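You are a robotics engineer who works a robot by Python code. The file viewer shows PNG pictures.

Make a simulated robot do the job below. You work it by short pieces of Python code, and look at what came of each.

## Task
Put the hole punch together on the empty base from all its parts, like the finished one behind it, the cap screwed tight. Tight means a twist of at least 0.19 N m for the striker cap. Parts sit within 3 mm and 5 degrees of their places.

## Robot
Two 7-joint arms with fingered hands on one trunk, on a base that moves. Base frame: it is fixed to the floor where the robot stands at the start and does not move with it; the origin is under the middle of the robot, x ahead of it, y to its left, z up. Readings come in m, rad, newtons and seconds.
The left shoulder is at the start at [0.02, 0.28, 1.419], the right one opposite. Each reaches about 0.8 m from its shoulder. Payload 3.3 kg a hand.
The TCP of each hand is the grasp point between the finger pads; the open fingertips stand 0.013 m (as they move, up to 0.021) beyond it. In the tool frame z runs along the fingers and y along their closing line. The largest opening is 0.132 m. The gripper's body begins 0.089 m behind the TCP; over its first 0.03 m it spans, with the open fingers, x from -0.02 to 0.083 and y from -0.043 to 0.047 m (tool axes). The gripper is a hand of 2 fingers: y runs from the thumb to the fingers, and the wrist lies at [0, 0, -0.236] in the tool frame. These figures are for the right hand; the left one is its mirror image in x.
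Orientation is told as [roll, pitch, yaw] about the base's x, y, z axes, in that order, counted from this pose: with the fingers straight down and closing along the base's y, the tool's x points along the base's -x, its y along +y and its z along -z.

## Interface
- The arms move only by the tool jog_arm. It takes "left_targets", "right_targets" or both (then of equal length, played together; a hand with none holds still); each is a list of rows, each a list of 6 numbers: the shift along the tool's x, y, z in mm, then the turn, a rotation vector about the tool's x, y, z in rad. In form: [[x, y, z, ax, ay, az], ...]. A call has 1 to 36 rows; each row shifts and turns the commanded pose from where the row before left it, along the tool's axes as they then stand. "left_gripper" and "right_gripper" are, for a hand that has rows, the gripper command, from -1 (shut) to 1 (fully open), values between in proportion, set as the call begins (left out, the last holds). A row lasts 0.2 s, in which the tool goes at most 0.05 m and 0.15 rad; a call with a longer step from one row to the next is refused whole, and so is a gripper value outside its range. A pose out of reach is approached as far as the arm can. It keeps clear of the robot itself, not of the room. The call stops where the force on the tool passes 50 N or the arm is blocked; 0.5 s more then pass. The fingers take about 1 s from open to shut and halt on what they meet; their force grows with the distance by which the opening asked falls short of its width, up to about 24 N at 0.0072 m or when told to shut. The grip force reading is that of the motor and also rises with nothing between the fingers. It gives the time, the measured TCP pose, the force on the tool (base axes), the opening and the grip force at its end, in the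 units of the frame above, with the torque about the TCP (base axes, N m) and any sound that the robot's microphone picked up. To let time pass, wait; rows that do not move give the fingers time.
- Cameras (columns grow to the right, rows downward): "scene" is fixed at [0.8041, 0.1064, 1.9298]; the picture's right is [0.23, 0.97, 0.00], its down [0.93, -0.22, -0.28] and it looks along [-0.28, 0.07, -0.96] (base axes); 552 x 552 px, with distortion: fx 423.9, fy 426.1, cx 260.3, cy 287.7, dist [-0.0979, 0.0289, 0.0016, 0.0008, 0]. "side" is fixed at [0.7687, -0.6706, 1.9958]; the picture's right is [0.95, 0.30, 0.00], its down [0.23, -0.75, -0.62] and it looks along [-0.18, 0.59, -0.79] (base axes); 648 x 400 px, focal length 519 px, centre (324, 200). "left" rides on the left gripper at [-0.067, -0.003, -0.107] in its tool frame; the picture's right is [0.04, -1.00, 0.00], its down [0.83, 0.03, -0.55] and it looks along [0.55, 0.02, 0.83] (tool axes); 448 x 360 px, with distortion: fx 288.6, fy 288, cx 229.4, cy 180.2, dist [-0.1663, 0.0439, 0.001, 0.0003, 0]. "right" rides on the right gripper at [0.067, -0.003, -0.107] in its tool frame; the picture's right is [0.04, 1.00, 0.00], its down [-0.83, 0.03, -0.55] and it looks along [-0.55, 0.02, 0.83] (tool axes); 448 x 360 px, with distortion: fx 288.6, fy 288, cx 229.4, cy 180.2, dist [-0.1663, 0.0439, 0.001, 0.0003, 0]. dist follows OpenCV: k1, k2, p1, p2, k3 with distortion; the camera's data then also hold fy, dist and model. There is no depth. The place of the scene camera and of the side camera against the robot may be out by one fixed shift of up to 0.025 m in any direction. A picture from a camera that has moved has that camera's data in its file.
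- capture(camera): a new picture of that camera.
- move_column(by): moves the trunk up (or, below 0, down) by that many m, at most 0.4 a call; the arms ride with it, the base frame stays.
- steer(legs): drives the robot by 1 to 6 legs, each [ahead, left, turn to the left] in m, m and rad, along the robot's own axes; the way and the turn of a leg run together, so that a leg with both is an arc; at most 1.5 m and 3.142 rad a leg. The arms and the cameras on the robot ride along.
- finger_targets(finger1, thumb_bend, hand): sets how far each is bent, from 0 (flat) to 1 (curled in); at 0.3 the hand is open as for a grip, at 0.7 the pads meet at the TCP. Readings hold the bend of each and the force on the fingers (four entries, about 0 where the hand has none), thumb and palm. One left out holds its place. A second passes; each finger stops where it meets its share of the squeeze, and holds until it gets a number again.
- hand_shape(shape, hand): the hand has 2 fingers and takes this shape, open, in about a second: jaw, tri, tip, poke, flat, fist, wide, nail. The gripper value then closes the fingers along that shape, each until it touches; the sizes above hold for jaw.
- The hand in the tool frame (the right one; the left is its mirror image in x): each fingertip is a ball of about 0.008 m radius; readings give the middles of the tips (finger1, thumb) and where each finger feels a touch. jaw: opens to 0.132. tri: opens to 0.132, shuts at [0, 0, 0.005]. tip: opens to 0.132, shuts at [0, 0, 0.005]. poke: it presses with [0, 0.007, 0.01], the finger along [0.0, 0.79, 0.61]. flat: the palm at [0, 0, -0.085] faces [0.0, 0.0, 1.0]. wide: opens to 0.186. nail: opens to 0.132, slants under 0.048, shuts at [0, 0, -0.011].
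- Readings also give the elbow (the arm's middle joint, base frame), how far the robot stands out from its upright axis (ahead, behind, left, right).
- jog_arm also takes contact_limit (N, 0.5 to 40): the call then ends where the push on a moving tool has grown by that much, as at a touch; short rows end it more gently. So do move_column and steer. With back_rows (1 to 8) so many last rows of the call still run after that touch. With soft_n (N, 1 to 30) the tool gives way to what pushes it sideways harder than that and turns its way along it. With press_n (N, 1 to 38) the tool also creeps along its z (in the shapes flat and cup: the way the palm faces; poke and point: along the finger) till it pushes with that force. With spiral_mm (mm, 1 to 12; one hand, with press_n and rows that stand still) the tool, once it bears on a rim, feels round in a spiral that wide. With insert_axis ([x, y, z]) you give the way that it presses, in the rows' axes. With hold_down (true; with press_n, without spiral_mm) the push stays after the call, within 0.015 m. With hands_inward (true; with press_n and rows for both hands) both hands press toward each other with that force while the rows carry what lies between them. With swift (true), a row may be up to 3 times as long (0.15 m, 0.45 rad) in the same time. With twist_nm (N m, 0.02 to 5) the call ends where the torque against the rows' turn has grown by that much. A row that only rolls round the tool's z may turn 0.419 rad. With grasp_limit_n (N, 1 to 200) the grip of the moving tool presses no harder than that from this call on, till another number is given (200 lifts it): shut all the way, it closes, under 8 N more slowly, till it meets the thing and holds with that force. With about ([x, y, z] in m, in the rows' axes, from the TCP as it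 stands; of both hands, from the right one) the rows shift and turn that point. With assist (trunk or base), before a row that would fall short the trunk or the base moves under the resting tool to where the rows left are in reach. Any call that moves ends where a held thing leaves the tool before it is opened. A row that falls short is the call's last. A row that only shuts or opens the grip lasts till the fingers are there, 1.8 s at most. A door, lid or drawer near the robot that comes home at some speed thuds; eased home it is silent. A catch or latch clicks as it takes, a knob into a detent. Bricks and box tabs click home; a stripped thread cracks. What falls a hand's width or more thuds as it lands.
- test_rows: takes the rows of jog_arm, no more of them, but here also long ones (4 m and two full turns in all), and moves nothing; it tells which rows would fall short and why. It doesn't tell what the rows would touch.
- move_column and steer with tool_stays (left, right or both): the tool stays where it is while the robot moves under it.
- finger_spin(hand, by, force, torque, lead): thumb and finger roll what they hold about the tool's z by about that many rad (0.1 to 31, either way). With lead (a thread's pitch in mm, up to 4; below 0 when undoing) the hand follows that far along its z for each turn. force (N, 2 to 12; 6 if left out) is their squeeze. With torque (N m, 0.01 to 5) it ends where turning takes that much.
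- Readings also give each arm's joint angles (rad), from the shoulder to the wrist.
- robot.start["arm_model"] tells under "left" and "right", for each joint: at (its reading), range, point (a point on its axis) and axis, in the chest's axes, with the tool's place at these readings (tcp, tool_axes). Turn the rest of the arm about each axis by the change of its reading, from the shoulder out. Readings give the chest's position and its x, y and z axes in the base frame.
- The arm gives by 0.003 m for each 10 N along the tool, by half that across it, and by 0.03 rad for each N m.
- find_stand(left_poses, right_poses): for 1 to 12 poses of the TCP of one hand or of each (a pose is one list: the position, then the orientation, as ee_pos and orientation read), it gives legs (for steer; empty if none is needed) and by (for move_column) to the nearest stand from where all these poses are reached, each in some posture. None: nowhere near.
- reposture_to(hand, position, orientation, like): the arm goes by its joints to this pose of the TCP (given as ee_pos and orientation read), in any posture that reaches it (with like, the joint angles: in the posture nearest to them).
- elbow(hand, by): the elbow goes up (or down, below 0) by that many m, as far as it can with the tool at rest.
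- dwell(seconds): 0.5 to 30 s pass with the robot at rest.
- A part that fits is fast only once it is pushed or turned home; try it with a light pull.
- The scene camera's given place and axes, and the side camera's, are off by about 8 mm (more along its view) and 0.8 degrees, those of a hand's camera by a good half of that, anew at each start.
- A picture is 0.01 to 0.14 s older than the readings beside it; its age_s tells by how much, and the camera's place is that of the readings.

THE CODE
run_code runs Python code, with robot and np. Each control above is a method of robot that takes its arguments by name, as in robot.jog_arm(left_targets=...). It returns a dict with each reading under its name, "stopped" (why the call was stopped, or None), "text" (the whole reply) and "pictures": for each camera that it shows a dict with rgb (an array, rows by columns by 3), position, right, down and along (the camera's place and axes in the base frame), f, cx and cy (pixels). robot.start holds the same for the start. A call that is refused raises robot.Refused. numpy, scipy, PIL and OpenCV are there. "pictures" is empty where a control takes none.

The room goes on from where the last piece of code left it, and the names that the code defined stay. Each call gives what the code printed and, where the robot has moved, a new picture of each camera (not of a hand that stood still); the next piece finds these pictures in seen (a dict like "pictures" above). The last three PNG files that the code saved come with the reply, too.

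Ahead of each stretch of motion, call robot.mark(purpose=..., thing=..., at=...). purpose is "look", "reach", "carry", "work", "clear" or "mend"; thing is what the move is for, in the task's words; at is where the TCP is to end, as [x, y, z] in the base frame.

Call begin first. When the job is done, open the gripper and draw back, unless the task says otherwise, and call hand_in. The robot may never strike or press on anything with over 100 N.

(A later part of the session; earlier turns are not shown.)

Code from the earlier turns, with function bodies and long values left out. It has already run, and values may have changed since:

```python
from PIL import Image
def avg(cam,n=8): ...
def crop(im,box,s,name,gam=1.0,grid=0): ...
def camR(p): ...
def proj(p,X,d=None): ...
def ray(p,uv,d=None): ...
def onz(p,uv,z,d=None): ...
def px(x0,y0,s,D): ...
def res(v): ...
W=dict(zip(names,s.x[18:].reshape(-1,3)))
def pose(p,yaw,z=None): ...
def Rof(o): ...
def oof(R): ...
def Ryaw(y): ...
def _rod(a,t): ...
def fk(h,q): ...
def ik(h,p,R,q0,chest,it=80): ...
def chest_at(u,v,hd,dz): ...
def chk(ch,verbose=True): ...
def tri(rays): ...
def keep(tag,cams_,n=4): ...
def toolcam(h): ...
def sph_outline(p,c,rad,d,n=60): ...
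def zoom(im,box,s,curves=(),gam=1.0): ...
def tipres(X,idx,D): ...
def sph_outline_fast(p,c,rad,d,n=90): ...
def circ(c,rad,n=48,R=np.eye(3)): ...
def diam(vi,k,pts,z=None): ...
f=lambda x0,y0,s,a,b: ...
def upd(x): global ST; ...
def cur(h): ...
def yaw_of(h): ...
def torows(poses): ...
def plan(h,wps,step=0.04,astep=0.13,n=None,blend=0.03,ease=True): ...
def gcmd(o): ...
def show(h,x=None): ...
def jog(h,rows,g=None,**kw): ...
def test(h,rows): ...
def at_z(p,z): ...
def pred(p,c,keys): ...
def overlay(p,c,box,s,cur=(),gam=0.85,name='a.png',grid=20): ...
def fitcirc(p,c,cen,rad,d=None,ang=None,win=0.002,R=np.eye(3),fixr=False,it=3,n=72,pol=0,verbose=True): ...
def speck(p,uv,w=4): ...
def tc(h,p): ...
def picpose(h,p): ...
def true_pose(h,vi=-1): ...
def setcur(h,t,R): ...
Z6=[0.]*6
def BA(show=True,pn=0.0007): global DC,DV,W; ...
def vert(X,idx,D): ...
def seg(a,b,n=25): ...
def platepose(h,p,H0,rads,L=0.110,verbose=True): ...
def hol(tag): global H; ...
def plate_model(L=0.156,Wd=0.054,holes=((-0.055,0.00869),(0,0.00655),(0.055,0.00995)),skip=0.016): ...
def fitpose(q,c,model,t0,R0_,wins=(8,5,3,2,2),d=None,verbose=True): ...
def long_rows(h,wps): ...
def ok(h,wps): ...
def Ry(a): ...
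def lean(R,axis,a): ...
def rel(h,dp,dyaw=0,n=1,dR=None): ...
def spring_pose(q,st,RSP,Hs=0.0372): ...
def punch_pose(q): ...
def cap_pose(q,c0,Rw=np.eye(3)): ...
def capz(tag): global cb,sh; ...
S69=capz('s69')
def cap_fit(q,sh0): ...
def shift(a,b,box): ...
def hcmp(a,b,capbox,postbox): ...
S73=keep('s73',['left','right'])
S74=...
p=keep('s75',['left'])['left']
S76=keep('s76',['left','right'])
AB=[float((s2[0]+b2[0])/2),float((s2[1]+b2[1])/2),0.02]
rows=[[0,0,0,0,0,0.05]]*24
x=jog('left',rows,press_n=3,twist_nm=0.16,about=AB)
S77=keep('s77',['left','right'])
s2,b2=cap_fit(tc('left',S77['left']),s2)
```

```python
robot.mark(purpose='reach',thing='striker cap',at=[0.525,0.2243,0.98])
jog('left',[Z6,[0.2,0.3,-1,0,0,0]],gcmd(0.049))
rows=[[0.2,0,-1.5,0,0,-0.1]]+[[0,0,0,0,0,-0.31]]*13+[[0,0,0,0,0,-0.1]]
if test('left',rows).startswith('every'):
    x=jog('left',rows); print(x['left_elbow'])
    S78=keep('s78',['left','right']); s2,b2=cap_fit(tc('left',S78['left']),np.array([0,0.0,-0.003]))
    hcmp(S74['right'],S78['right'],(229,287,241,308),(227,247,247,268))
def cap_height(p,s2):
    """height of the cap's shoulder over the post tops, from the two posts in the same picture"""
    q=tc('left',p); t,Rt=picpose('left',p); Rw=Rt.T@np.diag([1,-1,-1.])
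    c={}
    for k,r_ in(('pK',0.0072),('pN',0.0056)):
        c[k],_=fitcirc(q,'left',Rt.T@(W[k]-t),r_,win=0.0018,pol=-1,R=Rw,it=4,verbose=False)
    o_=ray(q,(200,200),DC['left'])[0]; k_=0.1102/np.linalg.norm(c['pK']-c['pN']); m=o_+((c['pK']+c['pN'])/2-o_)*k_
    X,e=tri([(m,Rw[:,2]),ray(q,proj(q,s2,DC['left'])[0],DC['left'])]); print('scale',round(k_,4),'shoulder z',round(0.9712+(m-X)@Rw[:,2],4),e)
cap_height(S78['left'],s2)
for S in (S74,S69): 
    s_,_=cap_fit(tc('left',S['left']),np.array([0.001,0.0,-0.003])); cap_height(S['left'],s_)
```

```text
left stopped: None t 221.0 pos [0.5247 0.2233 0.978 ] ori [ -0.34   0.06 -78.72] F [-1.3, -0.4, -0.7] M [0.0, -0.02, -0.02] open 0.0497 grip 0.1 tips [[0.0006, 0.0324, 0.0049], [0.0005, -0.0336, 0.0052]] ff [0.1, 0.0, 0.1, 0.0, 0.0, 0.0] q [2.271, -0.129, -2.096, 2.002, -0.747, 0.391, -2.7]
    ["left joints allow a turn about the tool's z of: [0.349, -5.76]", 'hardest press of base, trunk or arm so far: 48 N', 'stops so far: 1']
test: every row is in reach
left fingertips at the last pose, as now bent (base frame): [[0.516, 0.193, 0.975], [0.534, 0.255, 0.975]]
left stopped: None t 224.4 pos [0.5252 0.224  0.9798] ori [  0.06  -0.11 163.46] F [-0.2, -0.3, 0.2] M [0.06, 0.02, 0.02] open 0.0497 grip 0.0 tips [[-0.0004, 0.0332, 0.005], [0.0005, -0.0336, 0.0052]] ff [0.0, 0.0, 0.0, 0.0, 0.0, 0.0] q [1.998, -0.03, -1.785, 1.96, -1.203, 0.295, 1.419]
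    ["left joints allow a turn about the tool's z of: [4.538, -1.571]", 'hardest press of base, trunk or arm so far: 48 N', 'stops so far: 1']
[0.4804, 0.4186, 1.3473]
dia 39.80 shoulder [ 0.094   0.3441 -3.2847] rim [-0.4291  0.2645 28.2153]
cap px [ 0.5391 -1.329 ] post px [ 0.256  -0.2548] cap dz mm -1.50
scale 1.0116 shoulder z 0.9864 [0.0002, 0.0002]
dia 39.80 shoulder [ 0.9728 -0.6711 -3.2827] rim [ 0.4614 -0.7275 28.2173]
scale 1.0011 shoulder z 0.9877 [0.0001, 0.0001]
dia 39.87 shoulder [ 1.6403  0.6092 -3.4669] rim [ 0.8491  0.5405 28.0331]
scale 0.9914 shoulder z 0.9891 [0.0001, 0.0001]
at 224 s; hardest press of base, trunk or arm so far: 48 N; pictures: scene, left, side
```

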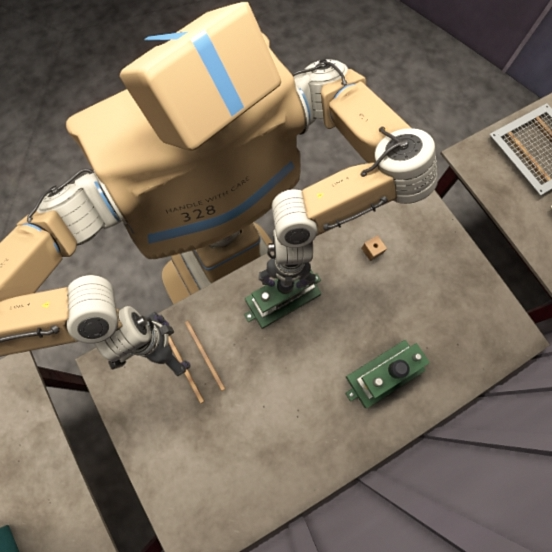

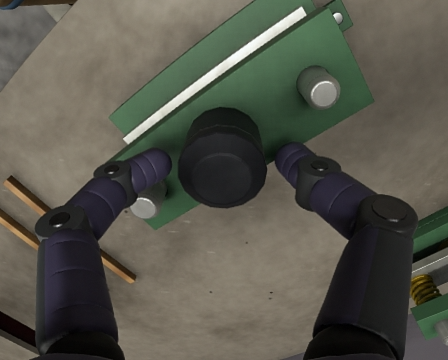

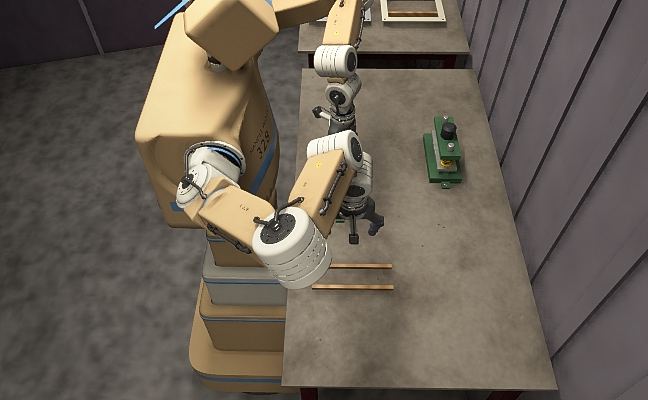

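```python
robot.mark(purpose='work',thing='striker cap',at=[0.525,0.2243,0.979])
jog('left',[[0,-0.6,0,0,0,0]]+[Z6]*6,-1)
p=keep('s79',['left'])['left']; s2,b2=cap_fit(tc('left',p),np.array([0,0.001,-0.0035]))
AB=[float((s2[0]+b2[0])/2),float((s2[1]+b2[1])/2),0.02]
rows=[[0,0,0,0,0,0.045]]+[[0,0,0,0,0,0.085]]*35
x=jog('left',rows,press_n=3,twist_nm=0.17,about=AB); print(x['left_elbow'])
S80=keep('s80',['left','right']); s2,b2=cap_fit(tc('left',S80['left']),s2)
hcmp(S78['right'],S80['right'],(229,287,241,308),(227,247,247,268))
```

```text
left stopped: None t 226.8 pos [0.5262 0.2239 0.9783] ori [  0.06  -0.11 163.35] F [0.7, 2.0, 0.9] M [-0.01, -0.03, 0.03] open 0.0351 grip 24.5 tips [[0.0004, 0.0252, 0.0053], [-0.0002, -0.0247, 0.0039]] ff [21.5, 0.1, 0.0, 0.1, 22.7, 0.0] q [1.997, -0.028, -1.785, 1.963, -1.203, 0.291, 1.417]
    ["left joints allow a turn about the tool's z of: [4.538, -1.571]", 'hardest press of base, trunk or arm so far: 48 N', 'stops so far: 1']
dia 39.91 shoulder [ 0.4753  1.2501 -4.0651] rim [-0.1076  1.1547 27.4349]
left stopped: None t 234.4 pos [0.5237 0.2227 0.9767] ori [ 0.06  0.46 -9.51] F [-2.0, 2.8, 3.7] M [0.07, -0.01, 0.06] open 0.035 grip 23.6 tips [[-0.0002, 0.0257, 0.0049], [-0.0002, -0.0247, 0.0039]] ff [23.5, 0.1, 0.1, 0.0, 21.4, 0.0] q [2.169, -0.089, -1.981, 1.981, -0.923, 0.365, -1.534]
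    ["left joints allow a turn about the tool's z of: [1.571, -4.538]", 'hardest press of base, trunk or arm so far: 48 N', 'stops so far: 1']
[0.4633, 0.3979, 1.383]
dia 40.30 shoulder [-0.412   1.7547 -5.6876] rim [-0.539   1.7585 25.8124]
cap px [-1.4347 -0.5499] post px [-0.1913 -0.3144] cap dz mm -0.33
at 234 s; hardest press of base, trunk or arm so far: 48 N; pictures: scene, left, side
```

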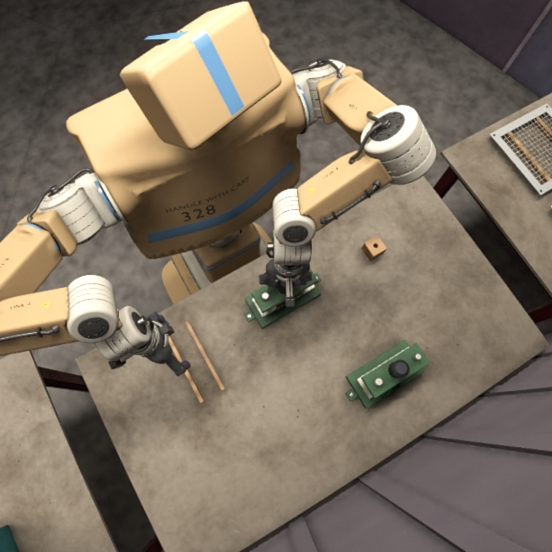

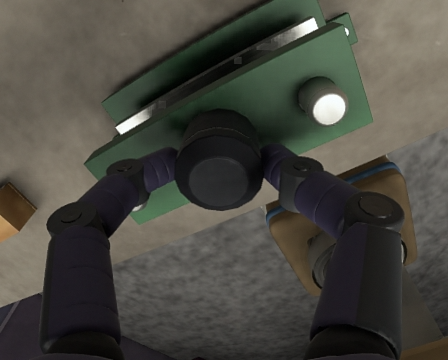

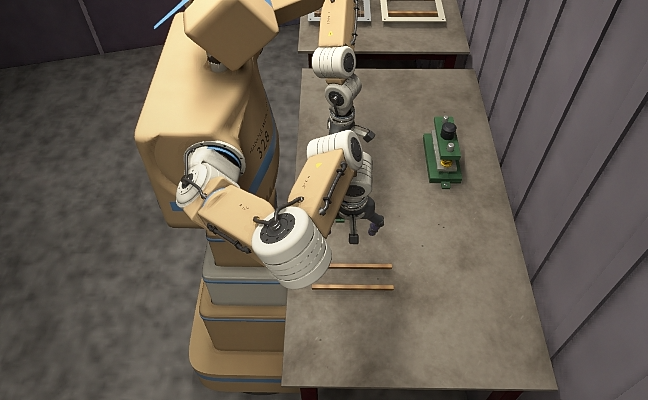

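```python
import inspect
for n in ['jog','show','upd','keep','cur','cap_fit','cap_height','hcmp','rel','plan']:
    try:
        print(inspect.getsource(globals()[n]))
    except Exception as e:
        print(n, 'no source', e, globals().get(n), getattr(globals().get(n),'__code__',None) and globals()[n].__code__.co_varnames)
print(cur('left'))
print(s2,b2)
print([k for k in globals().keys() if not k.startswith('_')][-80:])
```

```text
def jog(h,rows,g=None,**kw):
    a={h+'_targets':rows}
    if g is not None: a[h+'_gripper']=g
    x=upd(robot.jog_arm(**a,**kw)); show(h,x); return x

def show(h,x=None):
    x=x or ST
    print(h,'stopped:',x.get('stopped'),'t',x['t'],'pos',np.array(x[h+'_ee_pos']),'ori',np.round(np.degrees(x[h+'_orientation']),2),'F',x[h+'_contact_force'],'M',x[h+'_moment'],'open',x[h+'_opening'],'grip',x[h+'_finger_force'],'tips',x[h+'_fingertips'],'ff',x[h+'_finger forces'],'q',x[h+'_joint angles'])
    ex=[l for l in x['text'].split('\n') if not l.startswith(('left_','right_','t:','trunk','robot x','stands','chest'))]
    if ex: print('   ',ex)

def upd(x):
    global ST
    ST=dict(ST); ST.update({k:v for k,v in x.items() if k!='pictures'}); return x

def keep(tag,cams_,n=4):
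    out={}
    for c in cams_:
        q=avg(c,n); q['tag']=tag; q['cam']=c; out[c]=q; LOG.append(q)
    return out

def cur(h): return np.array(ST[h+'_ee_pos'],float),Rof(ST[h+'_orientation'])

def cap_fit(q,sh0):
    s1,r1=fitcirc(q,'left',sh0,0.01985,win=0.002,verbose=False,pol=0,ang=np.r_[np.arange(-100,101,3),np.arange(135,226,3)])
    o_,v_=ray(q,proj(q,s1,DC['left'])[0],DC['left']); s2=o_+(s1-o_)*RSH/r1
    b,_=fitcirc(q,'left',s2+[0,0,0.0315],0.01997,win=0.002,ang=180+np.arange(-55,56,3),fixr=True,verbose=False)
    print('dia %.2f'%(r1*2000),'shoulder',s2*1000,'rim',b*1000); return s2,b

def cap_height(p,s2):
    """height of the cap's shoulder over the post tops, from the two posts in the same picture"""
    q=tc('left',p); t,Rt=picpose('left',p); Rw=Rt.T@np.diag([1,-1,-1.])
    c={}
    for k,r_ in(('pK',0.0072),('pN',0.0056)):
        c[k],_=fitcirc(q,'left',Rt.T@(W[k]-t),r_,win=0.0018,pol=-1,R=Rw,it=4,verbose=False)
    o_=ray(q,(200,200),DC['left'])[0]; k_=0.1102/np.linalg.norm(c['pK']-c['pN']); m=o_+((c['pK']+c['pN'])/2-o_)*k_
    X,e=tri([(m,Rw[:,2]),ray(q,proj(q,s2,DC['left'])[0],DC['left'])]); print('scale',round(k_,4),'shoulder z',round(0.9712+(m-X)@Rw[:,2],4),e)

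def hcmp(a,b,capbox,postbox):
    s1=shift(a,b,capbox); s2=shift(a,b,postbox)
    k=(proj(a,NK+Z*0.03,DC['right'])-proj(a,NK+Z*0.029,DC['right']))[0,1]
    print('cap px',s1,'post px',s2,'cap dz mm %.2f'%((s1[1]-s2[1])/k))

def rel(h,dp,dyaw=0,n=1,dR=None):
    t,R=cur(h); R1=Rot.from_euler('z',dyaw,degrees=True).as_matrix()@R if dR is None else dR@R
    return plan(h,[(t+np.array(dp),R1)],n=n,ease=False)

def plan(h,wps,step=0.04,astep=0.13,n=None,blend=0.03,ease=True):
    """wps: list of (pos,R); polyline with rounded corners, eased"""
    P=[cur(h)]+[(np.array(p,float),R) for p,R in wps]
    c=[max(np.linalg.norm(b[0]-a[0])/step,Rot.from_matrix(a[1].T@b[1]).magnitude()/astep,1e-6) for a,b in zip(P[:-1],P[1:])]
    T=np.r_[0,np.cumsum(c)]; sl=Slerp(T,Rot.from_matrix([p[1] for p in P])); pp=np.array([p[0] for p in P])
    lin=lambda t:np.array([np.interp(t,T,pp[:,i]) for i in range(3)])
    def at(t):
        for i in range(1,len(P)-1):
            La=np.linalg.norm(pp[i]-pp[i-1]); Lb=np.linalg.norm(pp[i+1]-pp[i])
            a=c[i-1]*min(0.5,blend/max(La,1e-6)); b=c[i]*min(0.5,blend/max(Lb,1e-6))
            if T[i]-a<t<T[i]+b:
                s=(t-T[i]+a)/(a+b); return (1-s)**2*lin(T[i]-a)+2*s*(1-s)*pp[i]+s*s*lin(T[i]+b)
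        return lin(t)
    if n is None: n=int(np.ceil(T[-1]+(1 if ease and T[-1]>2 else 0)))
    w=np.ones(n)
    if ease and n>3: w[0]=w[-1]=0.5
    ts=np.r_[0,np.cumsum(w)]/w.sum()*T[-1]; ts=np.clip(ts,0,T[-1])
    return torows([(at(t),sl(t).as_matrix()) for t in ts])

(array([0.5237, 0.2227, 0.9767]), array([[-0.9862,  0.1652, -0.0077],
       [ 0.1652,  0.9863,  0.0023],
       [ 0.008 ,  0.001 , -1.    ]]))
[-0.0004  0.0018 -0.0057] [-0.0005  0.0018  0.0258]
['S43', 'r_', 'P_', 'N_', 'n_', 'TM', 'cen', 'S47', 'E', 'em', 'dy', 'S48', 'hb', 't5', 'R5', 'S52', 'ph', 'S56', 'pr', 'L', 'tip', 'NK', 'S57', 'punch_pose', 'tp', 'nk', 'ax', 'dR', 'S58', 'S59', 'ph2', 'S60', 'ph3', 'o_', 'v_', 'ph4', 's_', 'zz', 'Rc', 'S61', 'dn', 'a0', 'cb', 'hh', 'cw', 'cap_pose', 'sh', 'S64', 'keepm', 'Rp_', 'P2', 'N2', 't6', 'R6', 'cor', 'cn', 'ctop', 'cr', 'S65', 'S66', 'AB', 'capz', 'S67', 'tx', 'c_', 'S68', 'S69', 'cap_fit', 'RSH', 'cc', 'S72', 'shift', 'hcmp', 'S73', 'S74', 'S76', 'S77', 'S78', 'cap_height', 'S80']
at 234 s; hardest press of base, trunk or arm so far: 48 N; pictures: none, as the robot has not moved
```

```python
robot.mark(purpose="work", thing="striker cap", at=[0.5237,0.2227,0.976])
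AB=[float((s2[0]+b2[0])/2),float((s2[1]+b2[1])/2),0.02]
x=jog('left',[[0,0,0,0,0,0.05]]*24,press_n=3,twist_nm=0.2,about=AB)
print(x['text'])
S82=keep('S82',['left','right'])
```

```text
left stopped: None t 239.5 pos [0.5241 0.2248 0.9768] ori [ -0.11  -0.11 -78.04] F [0.3, 1.4, 3.9] M [0.02, -0.05, 0.05] open 0.035 grip 24.2 tips [[-0.0002, 0.0245, 0.0045], [-0.0002, -0.0247, 0.0039]] ff [23.2, 0.2, 0.1, 0.1, 22.2, 0.0] q [2.248, -0.115, -2.066, 2.004, -0.789, 0.377, -2.695]
    ["left joints allow a turn about the tool's z of: [0.349, -5.76]", 'hardest press of base, trunk or arm so far: 48 N', 'stops so far: 1']
t: 239.5
left_ee_pos: [0.5241, 0.2248, 0.9768]
left_orientation: [-0.002, -0.002, -1.362]
left_contact_force: [0.3, 1.4, 3.9]
left_moment: [0.02, -0.05, 0.05]
left_opening: 0.035
left_finger_force: 24.2
left_shape: jaw
left_bend: [0.6, 0.6]
left_finger forces: [23.2, 0.2, 0.1, 0.1, 22.2, 0.0]
left_fingertips: [[-0.0002, 0.0245, 0.0045], [-0.0002, -0.0247, 0.0039]]
left_touch: [[-0.0012, 0.021, 0.0046], [0.0016, -0.0192, 0.0038]]
left_joint angles: [2.248, -0.115, -2.066, 2.004, -0.789, 0.377, -2.695]
left_elbow: [0.4552, 0.383, 1.401]
right_ee_pos: [0.6236, -0.0438, 1.0597]
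right_orientation: [-0.002, -0.176, 1.863]
right_contact_force: [0.4, -0.8, 0.5]
right_moment: [0.0, 0.01, -0.02]
right_opening: 0.0788
right_finger_force: 0.0
right_shape: jaw
right_bend: [0.46, 0.47]
right_finger forces: [0.0, 0.0, 0.0, 0.0, 0.0, 0.0]
right_fingertips: [[-0.0002, 0.0478, 0.0051], [-0.0005, -0.048, 0.0059]]
right_joint angles: [2.26, 0.836, -1.841, 2.311, -1.251, 0.496, -0.031]
right_elbow: [0.5981, -0.3044, 1.365]
left joints allow a turn about the tool's z of: [0.349, -5.76]
trunk travel left (down, up): [-0.517, 0.244]
robot x, y, heading: [0.2728, 0.1015, 0.294]
stands out: [0.371, 0.3, 0.336, 0.546]
chest position: [0.2784, 0.1007, 1.2345]
chest axes: [[0.9572, 0.2887, -0.0194], [-0.2888, 0.9574, 0.0012], [0.019, 0.0045, 0.9998]]
hardest press of base, trunk or arm so far: 48 N
stops so far: 1
at 240 s; hardest press of base, trunk or arm so far: 48 N; pictures: scene, left, side
```

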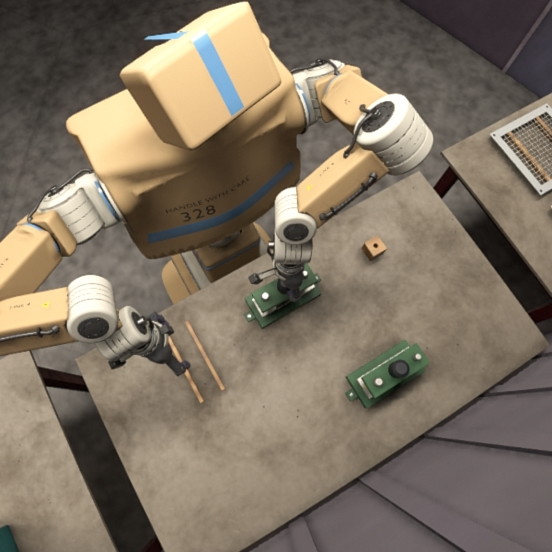

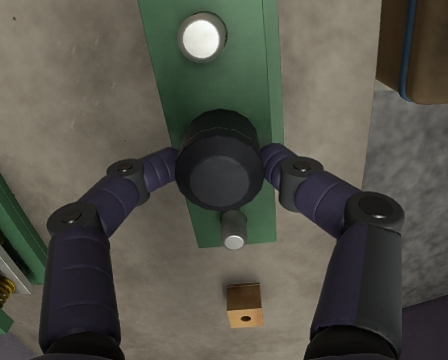

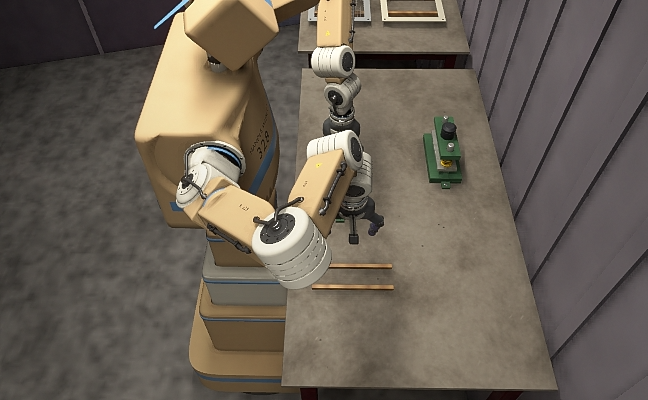

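```python
robot.mark(purpose="reach", thing="striker cap", at=[0.5241,0.2240,0.980])
x=jog('left',[Z6,[0.2,0.3,-1,0,0,0]],gcmd(0.049))
print(x['left_opening'])
x=jog('left',[[0.2,0,-1.5,0,0,-0.1]]+[[0,0,0,0,0,-0.31]]*13+[[0,0,0,0,0,-0.1]])
S83=keep('S83',['left','right'])
s2,b2=cap_fit(tc('left',S83['left']),np.array([0,0,-0.003]))
cap_height(S83['left'],s2)
hcmp(S78['right'],S83['right'],(229,287,241,308),(227,247,247,268))
from PIL import Image
def two(a,b,box,k,name):
    A=Image.fromarray(a['rgb'].astype(np.uint8)).crop(box); B=Image.fromarray(b['rgb'].astype(np.uint8)).crop(box)
    w,h=A.size; o=Image.new('RGB',(2*w*k,h*k)); o.paste(A.resize((w*k,h*k),Image.BICUBIC),(0,0)); o.paste(B.resize((w*k,h*k),Image.BICUBIC),(w*k,0))
    o=Image.fromarray((255*(np.asarray(o)/255.)**0.6).astype(np.uint8)); o.save(name)
two(S78['right'],S83['right'],(200,210,340,360),5,'/tmp/cmp.png')
```

```text
left stopped: None t 240.7 pos [0.5243 0.225  0.9768] ori [ -0.23  -0.06 -78.27] F [0.0, 0.5, 0.1] M [-0.01, 0.0, 0.0] open 0.05 grip 0.0 tips [[-0.0001, 0.032, 0.0044], [-0.0003, -0.033, 0.0042]] ff [0.1, 0.0, 0.0, 0.1, 0.0, 0.0] q [2.248, -0.113, -2.068, 2.004, -0.787, 0.379, -2.698]
    ["left joints allow a turn about the tool's z of: [0.349, -5.76]", 'hardest press of base, trunk or arm so far: 48 N', 'stops so far: 1']
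0.05
left stopped: None t 244.2 pos [0.524  0.2245 0.978 ] ori [  0.11  -0.17 164.32] F [-0.3, 0.2, 0.2] M [0.02, 0.0, 0.01] open 0.05 grip 0.1 tips [[-0.0001, 0.032, 0.0044], [-0.0003, -0.033, 0.0042]] ff [0.1, 0.0, 0.1, 0.1, 0.0, 0.0] q [1.981, -0.024, -1.768, 1.967, -1.225, 0.283, 1.435]
    ["left joints allow a turn about the tool's z of: [4.538, -1.571]", 'hardest press of base, trunk or arm so far: 48 N', 'stops so far: 1']
dia 39.89 shoulder [ 1.5565  0.6331 -3.5173] rim [ 0.9855  0.5849 27.9827]
scale 0.9973 shoulder z 0.9851 [0.0001, 0.0001]
cap px [-0.2668 -0.6795] post px [-0.0301  0.0425] cap dz mm -1.01
at 244 s; hardest press of base, trunk or arm so far: 48 N; pictures: scene, left, side, cmp.png
```

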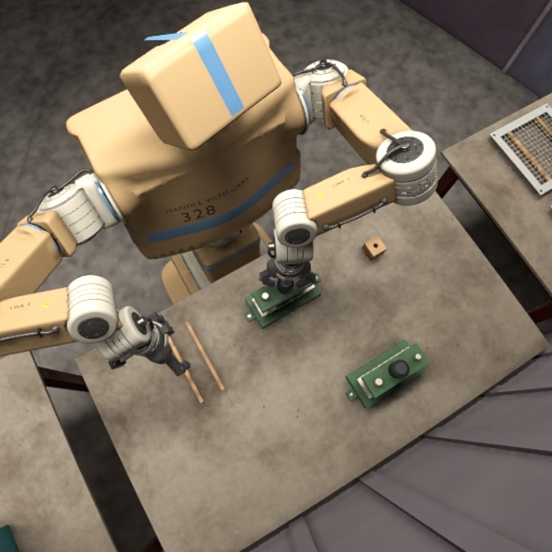

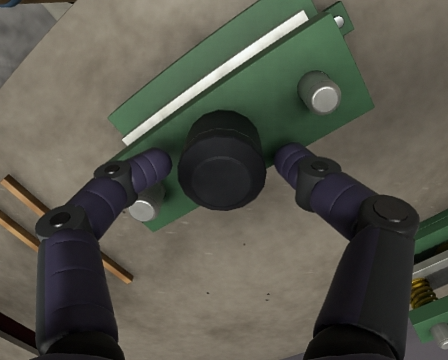

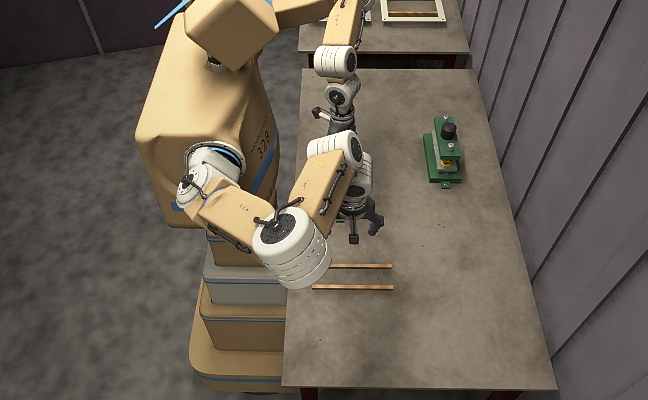

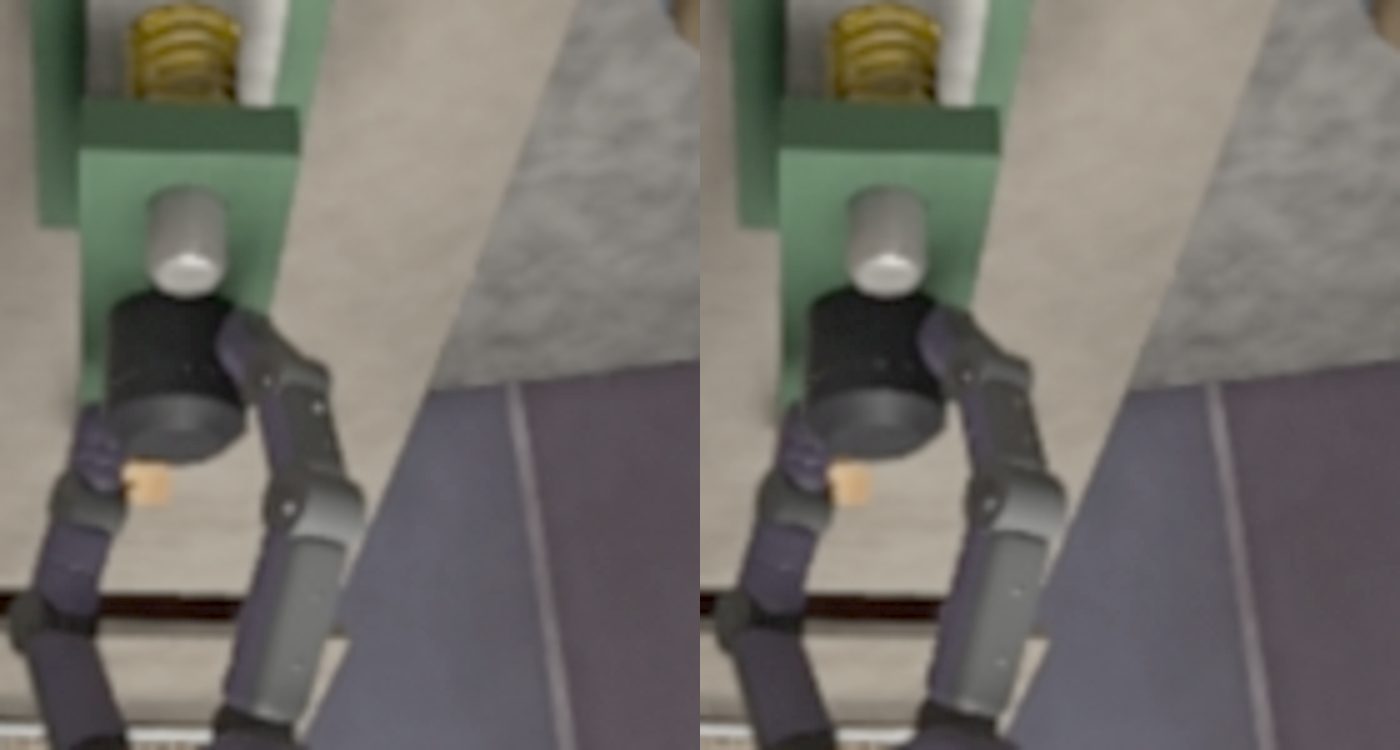

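```python
robot.mark(purpose="work", thing="striker cap", at=[0.5245,0.2240,0.977])
cx,cy=(s2[0]+b2[0])/2*1000,(s2[1]+b2[1])/2*1000
x=jog('left',[[float(cx),float(cy-1),0.8,0,0,0]]+[Z6]*6,-1)
S84=keep('S84',['left'])
s2,b2=cap_fit(tc('left',S84['left']),np.array([0,0.001,-0.0045]))
AB=[float((s2[0]+b2[0])/2),float((s2[1]+b2[1])/2),0.02]
print(AB)
x=jog('left',[[0,0,0,0,0,0.07]]*36,press_n=3,twist_nm=0.2,about=AB)
print(x['text'][-600:])
```

```text
left stopped: None t 245.6 pos [0.5254 0.2244 0.9758] ori [  0.17  -0.17 164.1 ] F [1.1, 0.8, 0.5] M [-0.06, 0.01, -0.07] open 0.0354 grip 24.3 tips [[-0.0001, 0.0239, 0.0053], [0.0003, -0.024, 0.0043]] ff [21.4, 0.0, 0.0, 0.0, 21.6, 0.0] q [1.977, -0.026, -1.773, 1.96, -1.223, 0.279, 1.424]
    ["left joints allow a turn about the tool's z of: [4.538, -1.571]", 'hardest press of base, trunk or arm so far: 48 N', 'stops so far: 1']
dia 39.85 shoulder [ 0.0472  1.2816 -4.8971] rim [-0.5522  1.2137 26.6029]
[-0.00025251443224374537, 0.0012476454629669345, 0.02]
left stopped: stopped in row 28 (left hand): the torque grew by the amount asked; the commanded pose is now the measured one t 251.9 pos [0.5266 0.2234 0.9754] ori [ 0.4   0.23 55.29] F [-1.5, 1.6, 0.0] M [0.02, 0.05, 0.14] open 0.0349 grip 24.7 tips [[-0.0001, 0.0239, 0.0053], [0.0, -0.0235, 0.0041]] ff [23.1, 0.0, 0.0, 0.1, 20.6, 0.1] q [2.08, -0.061, -1.89, 1.962, -1.061, 0.332, -0.442]
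    ["left joints allow a turn about the tool's z of: [2.618, -3.491]", 'hardest press of base, trunk or arm so far: 48 N', 'stops so far: 1', 'stopped in row 28 (left hand): the torque grew by the amount asked; the commanded pose is now the measured one']
ngles: [2.26, 0.836, -1.841, 2.309, -1.251, 0.497, -0.031]
right_elbow: [0.5958, -0.3043, 1.3613]
left joints allow a turn about the tool's z of: [2.618, -3.491]
trunk travel left (down, up): [-0.516, 0.245]
robot x, y, heading: [0.2728, 0.1015, 0.294]
stands out: [0.371, 0.3, 0.335, 0.546]
chest position: [0.2772, 0.1006, 1.2336]
chest axes: [[0.9572, 0.2888, -0.0194], [-0.2888, 0.9574, 0.001], [0.0189, 0.0046, 0.9998]]
hardest press of base, trunk or arm so far: 48 N
stops so far: 1
stopped in row 28 (left hand): the torque grew by the amount asked; the commanded pose is now the measured one
at 252 s; hardest press of base, trunk or arm so far: 48 N; pictures: scene, left, side
```

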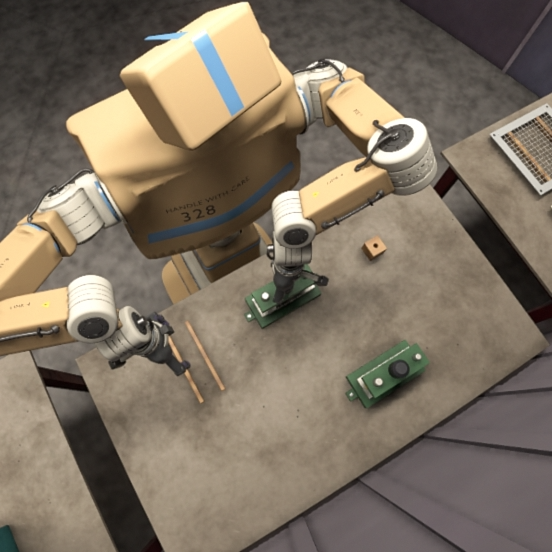

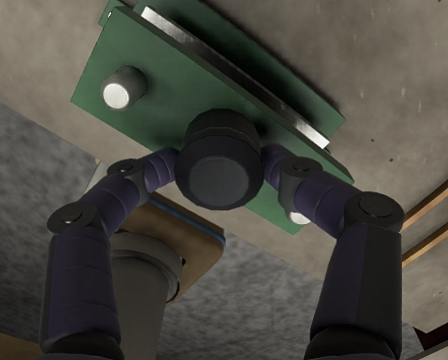

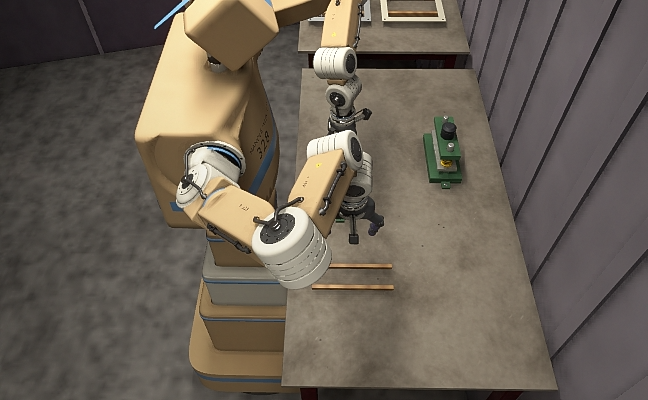

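```python
x=jog('left',[[0,0,0,0,0,0.015]]*12+[Z6]*3,twist_nm=0.15,about=AB)
d=upd(robot.dwell(seconds=0.6)); show('left',d)
S85=keep('S85',['left','right'])
```

```text
left stopped: stopped in row 8 (left hand): the torque grew by the amount asked; the commanded pose is now the measured one t 255.4 pos [0.5265 0.2233 0.9754] ori [ 0.46  0.46 50.59] F [-2.8, 0.8, 0.5] M [-0.01, 0.03, 0.17] open 0.0349 grip 23.7 tips [[-0.0001, 0.0239, 0.0053], [0.0, -0.0235, 0.0041]] ff [23.1, 0.1, 0.0, 0.1, 20.6, 0.1] q [2.084, -0.061, -1.897, 1.96, -1.052, 0.337, -0.527]
    ["left joints allow a turn about the tool's z of: [2.618, -3.491]", 'hardest press of base, trunk or arm so far: 48 N', 'stops so far: 1', 'stopped in row 8 (left hand): the torque grew by the amount asked; the commanded pose is now the measured one']
left stopped: None t 256.0 pos [0.5265 0.2233 0.9754] ori [ 0.52  0.57 50.48] F [-2.7, 1.4, 0.6] M [-0.01, 0.03, 0.17] open 0.0349 grip 23.8 tips [[-0.0001, 0.0239, 0.0053], [0.0, -0.0235, 0.0041]] ff [23.1, 0.0, 0.1, 0.0, 20.4, 0.1] q [2.084, -0.061, -1.897, 1.958, -1.052, 0.337, -0.529]
    ['hardest press of base, trunk or arm so far: 48 N', 'stops so far: 1']
at 256 s; hardest press of base, trunk or arm so far: 48 N; pictures: scene, left, side
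```

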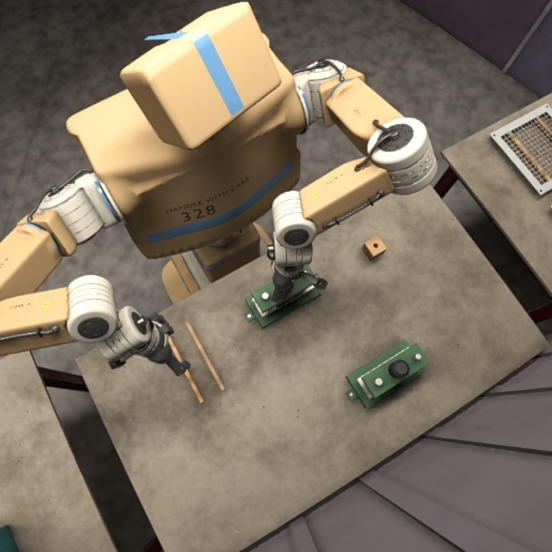

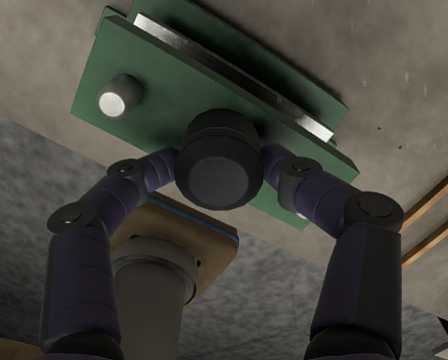

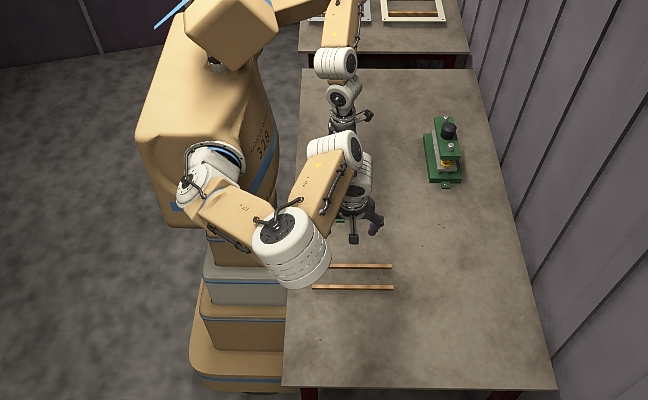

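```python
x=jog('left',[[0,0,0,0,0,0.012]]*3+[Z6]*4,twist_nm=0.2,about=AB)
print([l for l in x['text'].split('\n') if 'mean' in l or 'sound' in l])
S86=keep('S86',['left','right'])
```

```text
left stopped: None t 257.8 pos [0.5263 0.2233 0.9754] ori [ 0.23  0.4  48.82] F [0.7, 1.4, 0.2] M [0.06, 0.05, 0.32] open 0.0349 grip 24.0 tips [[-0.0001, 0.0239, 0.0053], [0.0, -0.0235, 0.0041]] ff [21.7, 0.0, 0.1, 0.0, 21.1, 0.1] q [2.087, -0.061, -1.897, 1.969, -1.051, 0.332, -0.548]
    ["left joints allow a turn about the tool's z of: [2.443, -3.665]", 'hardest press of base, trunk or arm so far: 48 N', 'stops so far: 1']
['left_mean force: [0.15, 1.43, 0.45]', 'right_mean force: [0.1, -0.24, -0.17]']
at 258 s; hardest press of base, trunk or arm so far: 48 N; pictures: scene, side
```

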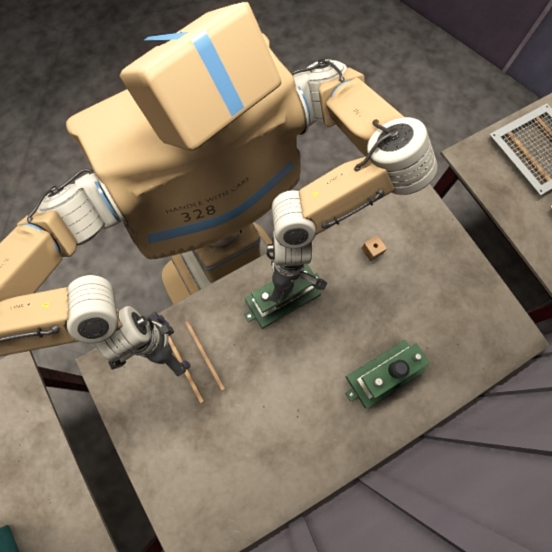

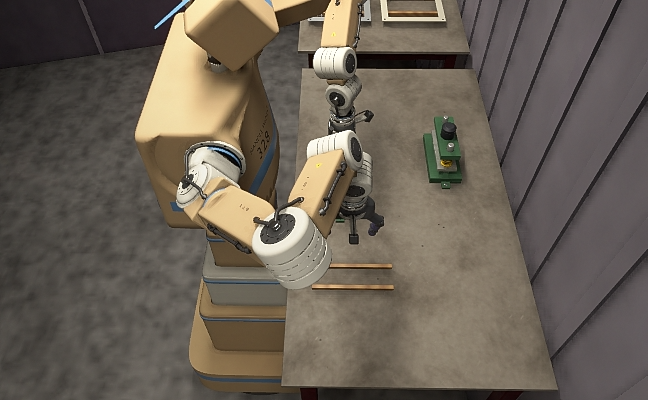

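```python
M=[]
for i in range(4):
    c=robot.capture(camera='left')
    if 'left_moment' in c: M.append(c['left_moment'])
print(M)
s2,b2=cap_fit(tc('left',S86['left']),np.array([0,0.001,-0.0045]))
try: cap_height(S86['left'],s2)
except Exception as e: print(e)
two(S83['right'],S86['right'],(180,150,340,360),4,'/tmp/cmp.png')
t,R=cur('left')
rows=plan('left',[(t+[0,0,0.06],R),(np.array([0.50,0.42,1.08]),Ryaw(20))],step=0.035)
print(len(rows)); print(test('left',rows))
```

```text
[]
dia 40.28 shoulder [-0.8115  1.4974 -6.077 ] rim [-0.9353  1.4696 25.423 ]
scale 1.0135 shoulder z 0.9841 [0.0007, 0.0007]
9
test: every row is in reach
left fingertips at the last pose, as now bent (base frame): [[0.494, 0.443, 1.075], [0.51, 0.397, 1.076]]
every row is in reach
left fingertips at the last pose, as now bent (base frame): [[0.494, 0.443, 1.075], [0.51, 0.397, 1.076]]
at 258 s; hardest press of base, trunk or arm so far: 48 N; pictures: scene, side, cmp.png
```

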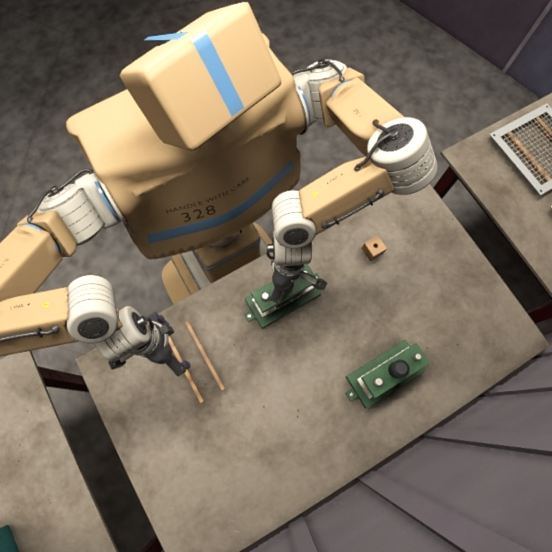

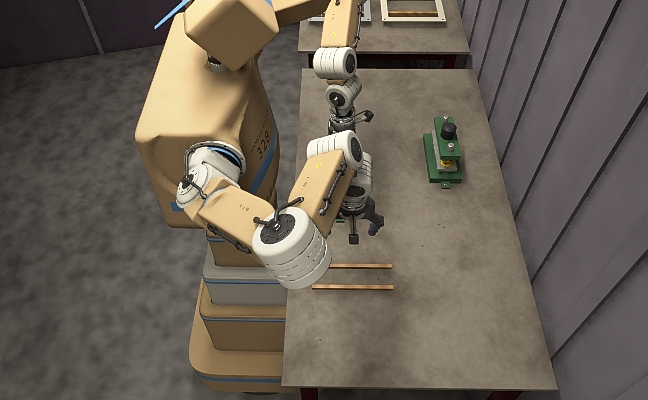

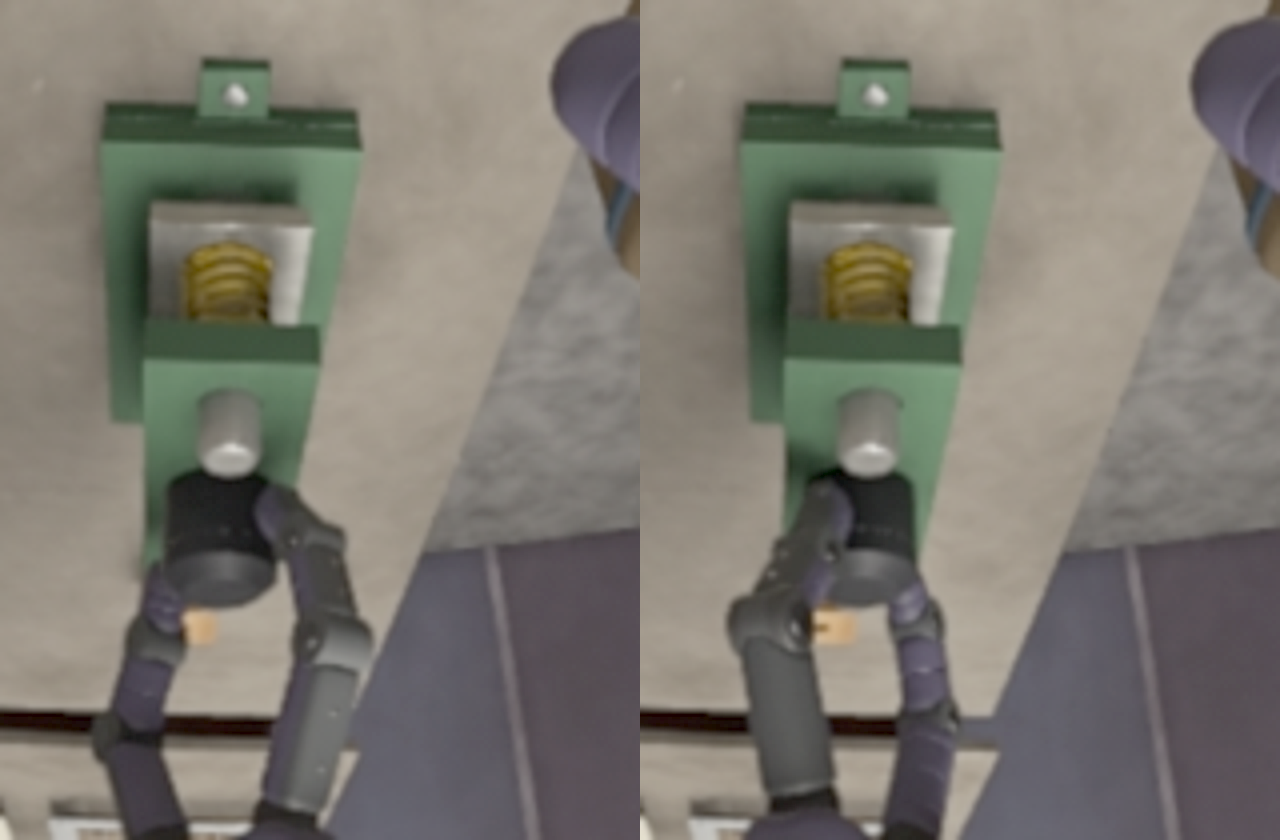

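```python
robot.mark(purpose="clear", thing="striker cap", at=[0.54,0.41,1.07])
x=jog('left',[Z6,[0,0.2,-1,0,0,0]],gcmd(0.056))
if x['left_opening']>0.047 and x['stopped'] is None:
    t,R=cur('left')
    rows=plan('left',[(t+[0,0,0.07],R),(np.array([0.54,0.41,1.07]),R)],step=0.03,blend=0.025)
    x=jog('left',rows,gcmd(0.075))
S87=keep('S87',['left','right','scene','side'])
two(S83['right'],S87['right'],(180,150,340,360),4,'/tmp/cmp.png')
im=Image.fromarray(S87['scene']['rgb'].astype(np.uint8)).crop((230,220,450,420)).resize((1100,1000),Image.BICUBIC); im.save('/tmp/sc.png')
im=Image.fromarray(S87['left']['rgb'].astype(np.uint8)).resize((1344,1080),Image.BICUBIC); im.save('/tmp/lf.png')
```

```text
left stopped: None t 259.2 pos [0.5248 0.2219 0.977 ] ori [ 0.29  0.4  48.07] F [-0.4, 0.4, -0.6] M [0.01, 0.01, 0.0] open 0.0562 grip 0.0 tips [[0.0002, 0.0356, 0.0047], [0.0001, -0.0362, 0.0045]] ff [0.0, 0.0, 0.1, 0.1, 0.0, 0.0] q [2.089, -0.061, -1.895, 1.967, -1.051, 0.335, -0.562]
    ["left joints allow a turn about the tool's z of: [2.443, -3.665]", 'hardest press of base, trunk or arm so far: 48 N', 'stops so far: 1']
left stopped: None t 262.2 pos [0.5405 0.4113 1.0705] ori [ 0.29  0.4  48.07] F [0.0, -0.3, -0.5] M [-0.02, -0.03, -0.01] open 0.0757 grip 0.0 tips [[0.0004, 0.0448, 0.0051], [-0.0006, -0.0471, 0.005]] ff [0.0, 0.1, 0.0, 0.1, 0.0, 0.0] q [2.337, 0.489, -2.028, 2.002, -1.232, 0.565, -1.14]
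    ["left joints allow a turn about the tool's z of: [1.92, -4.189]", 'hardest press of base, trunk or arm so far: 48 N', 'stops so far: 1']
at 262 s; hardest press of base, trunk or arm so far: 48 N; pictures: scene, left, side, cmp.png, sc.png, lf.png
```

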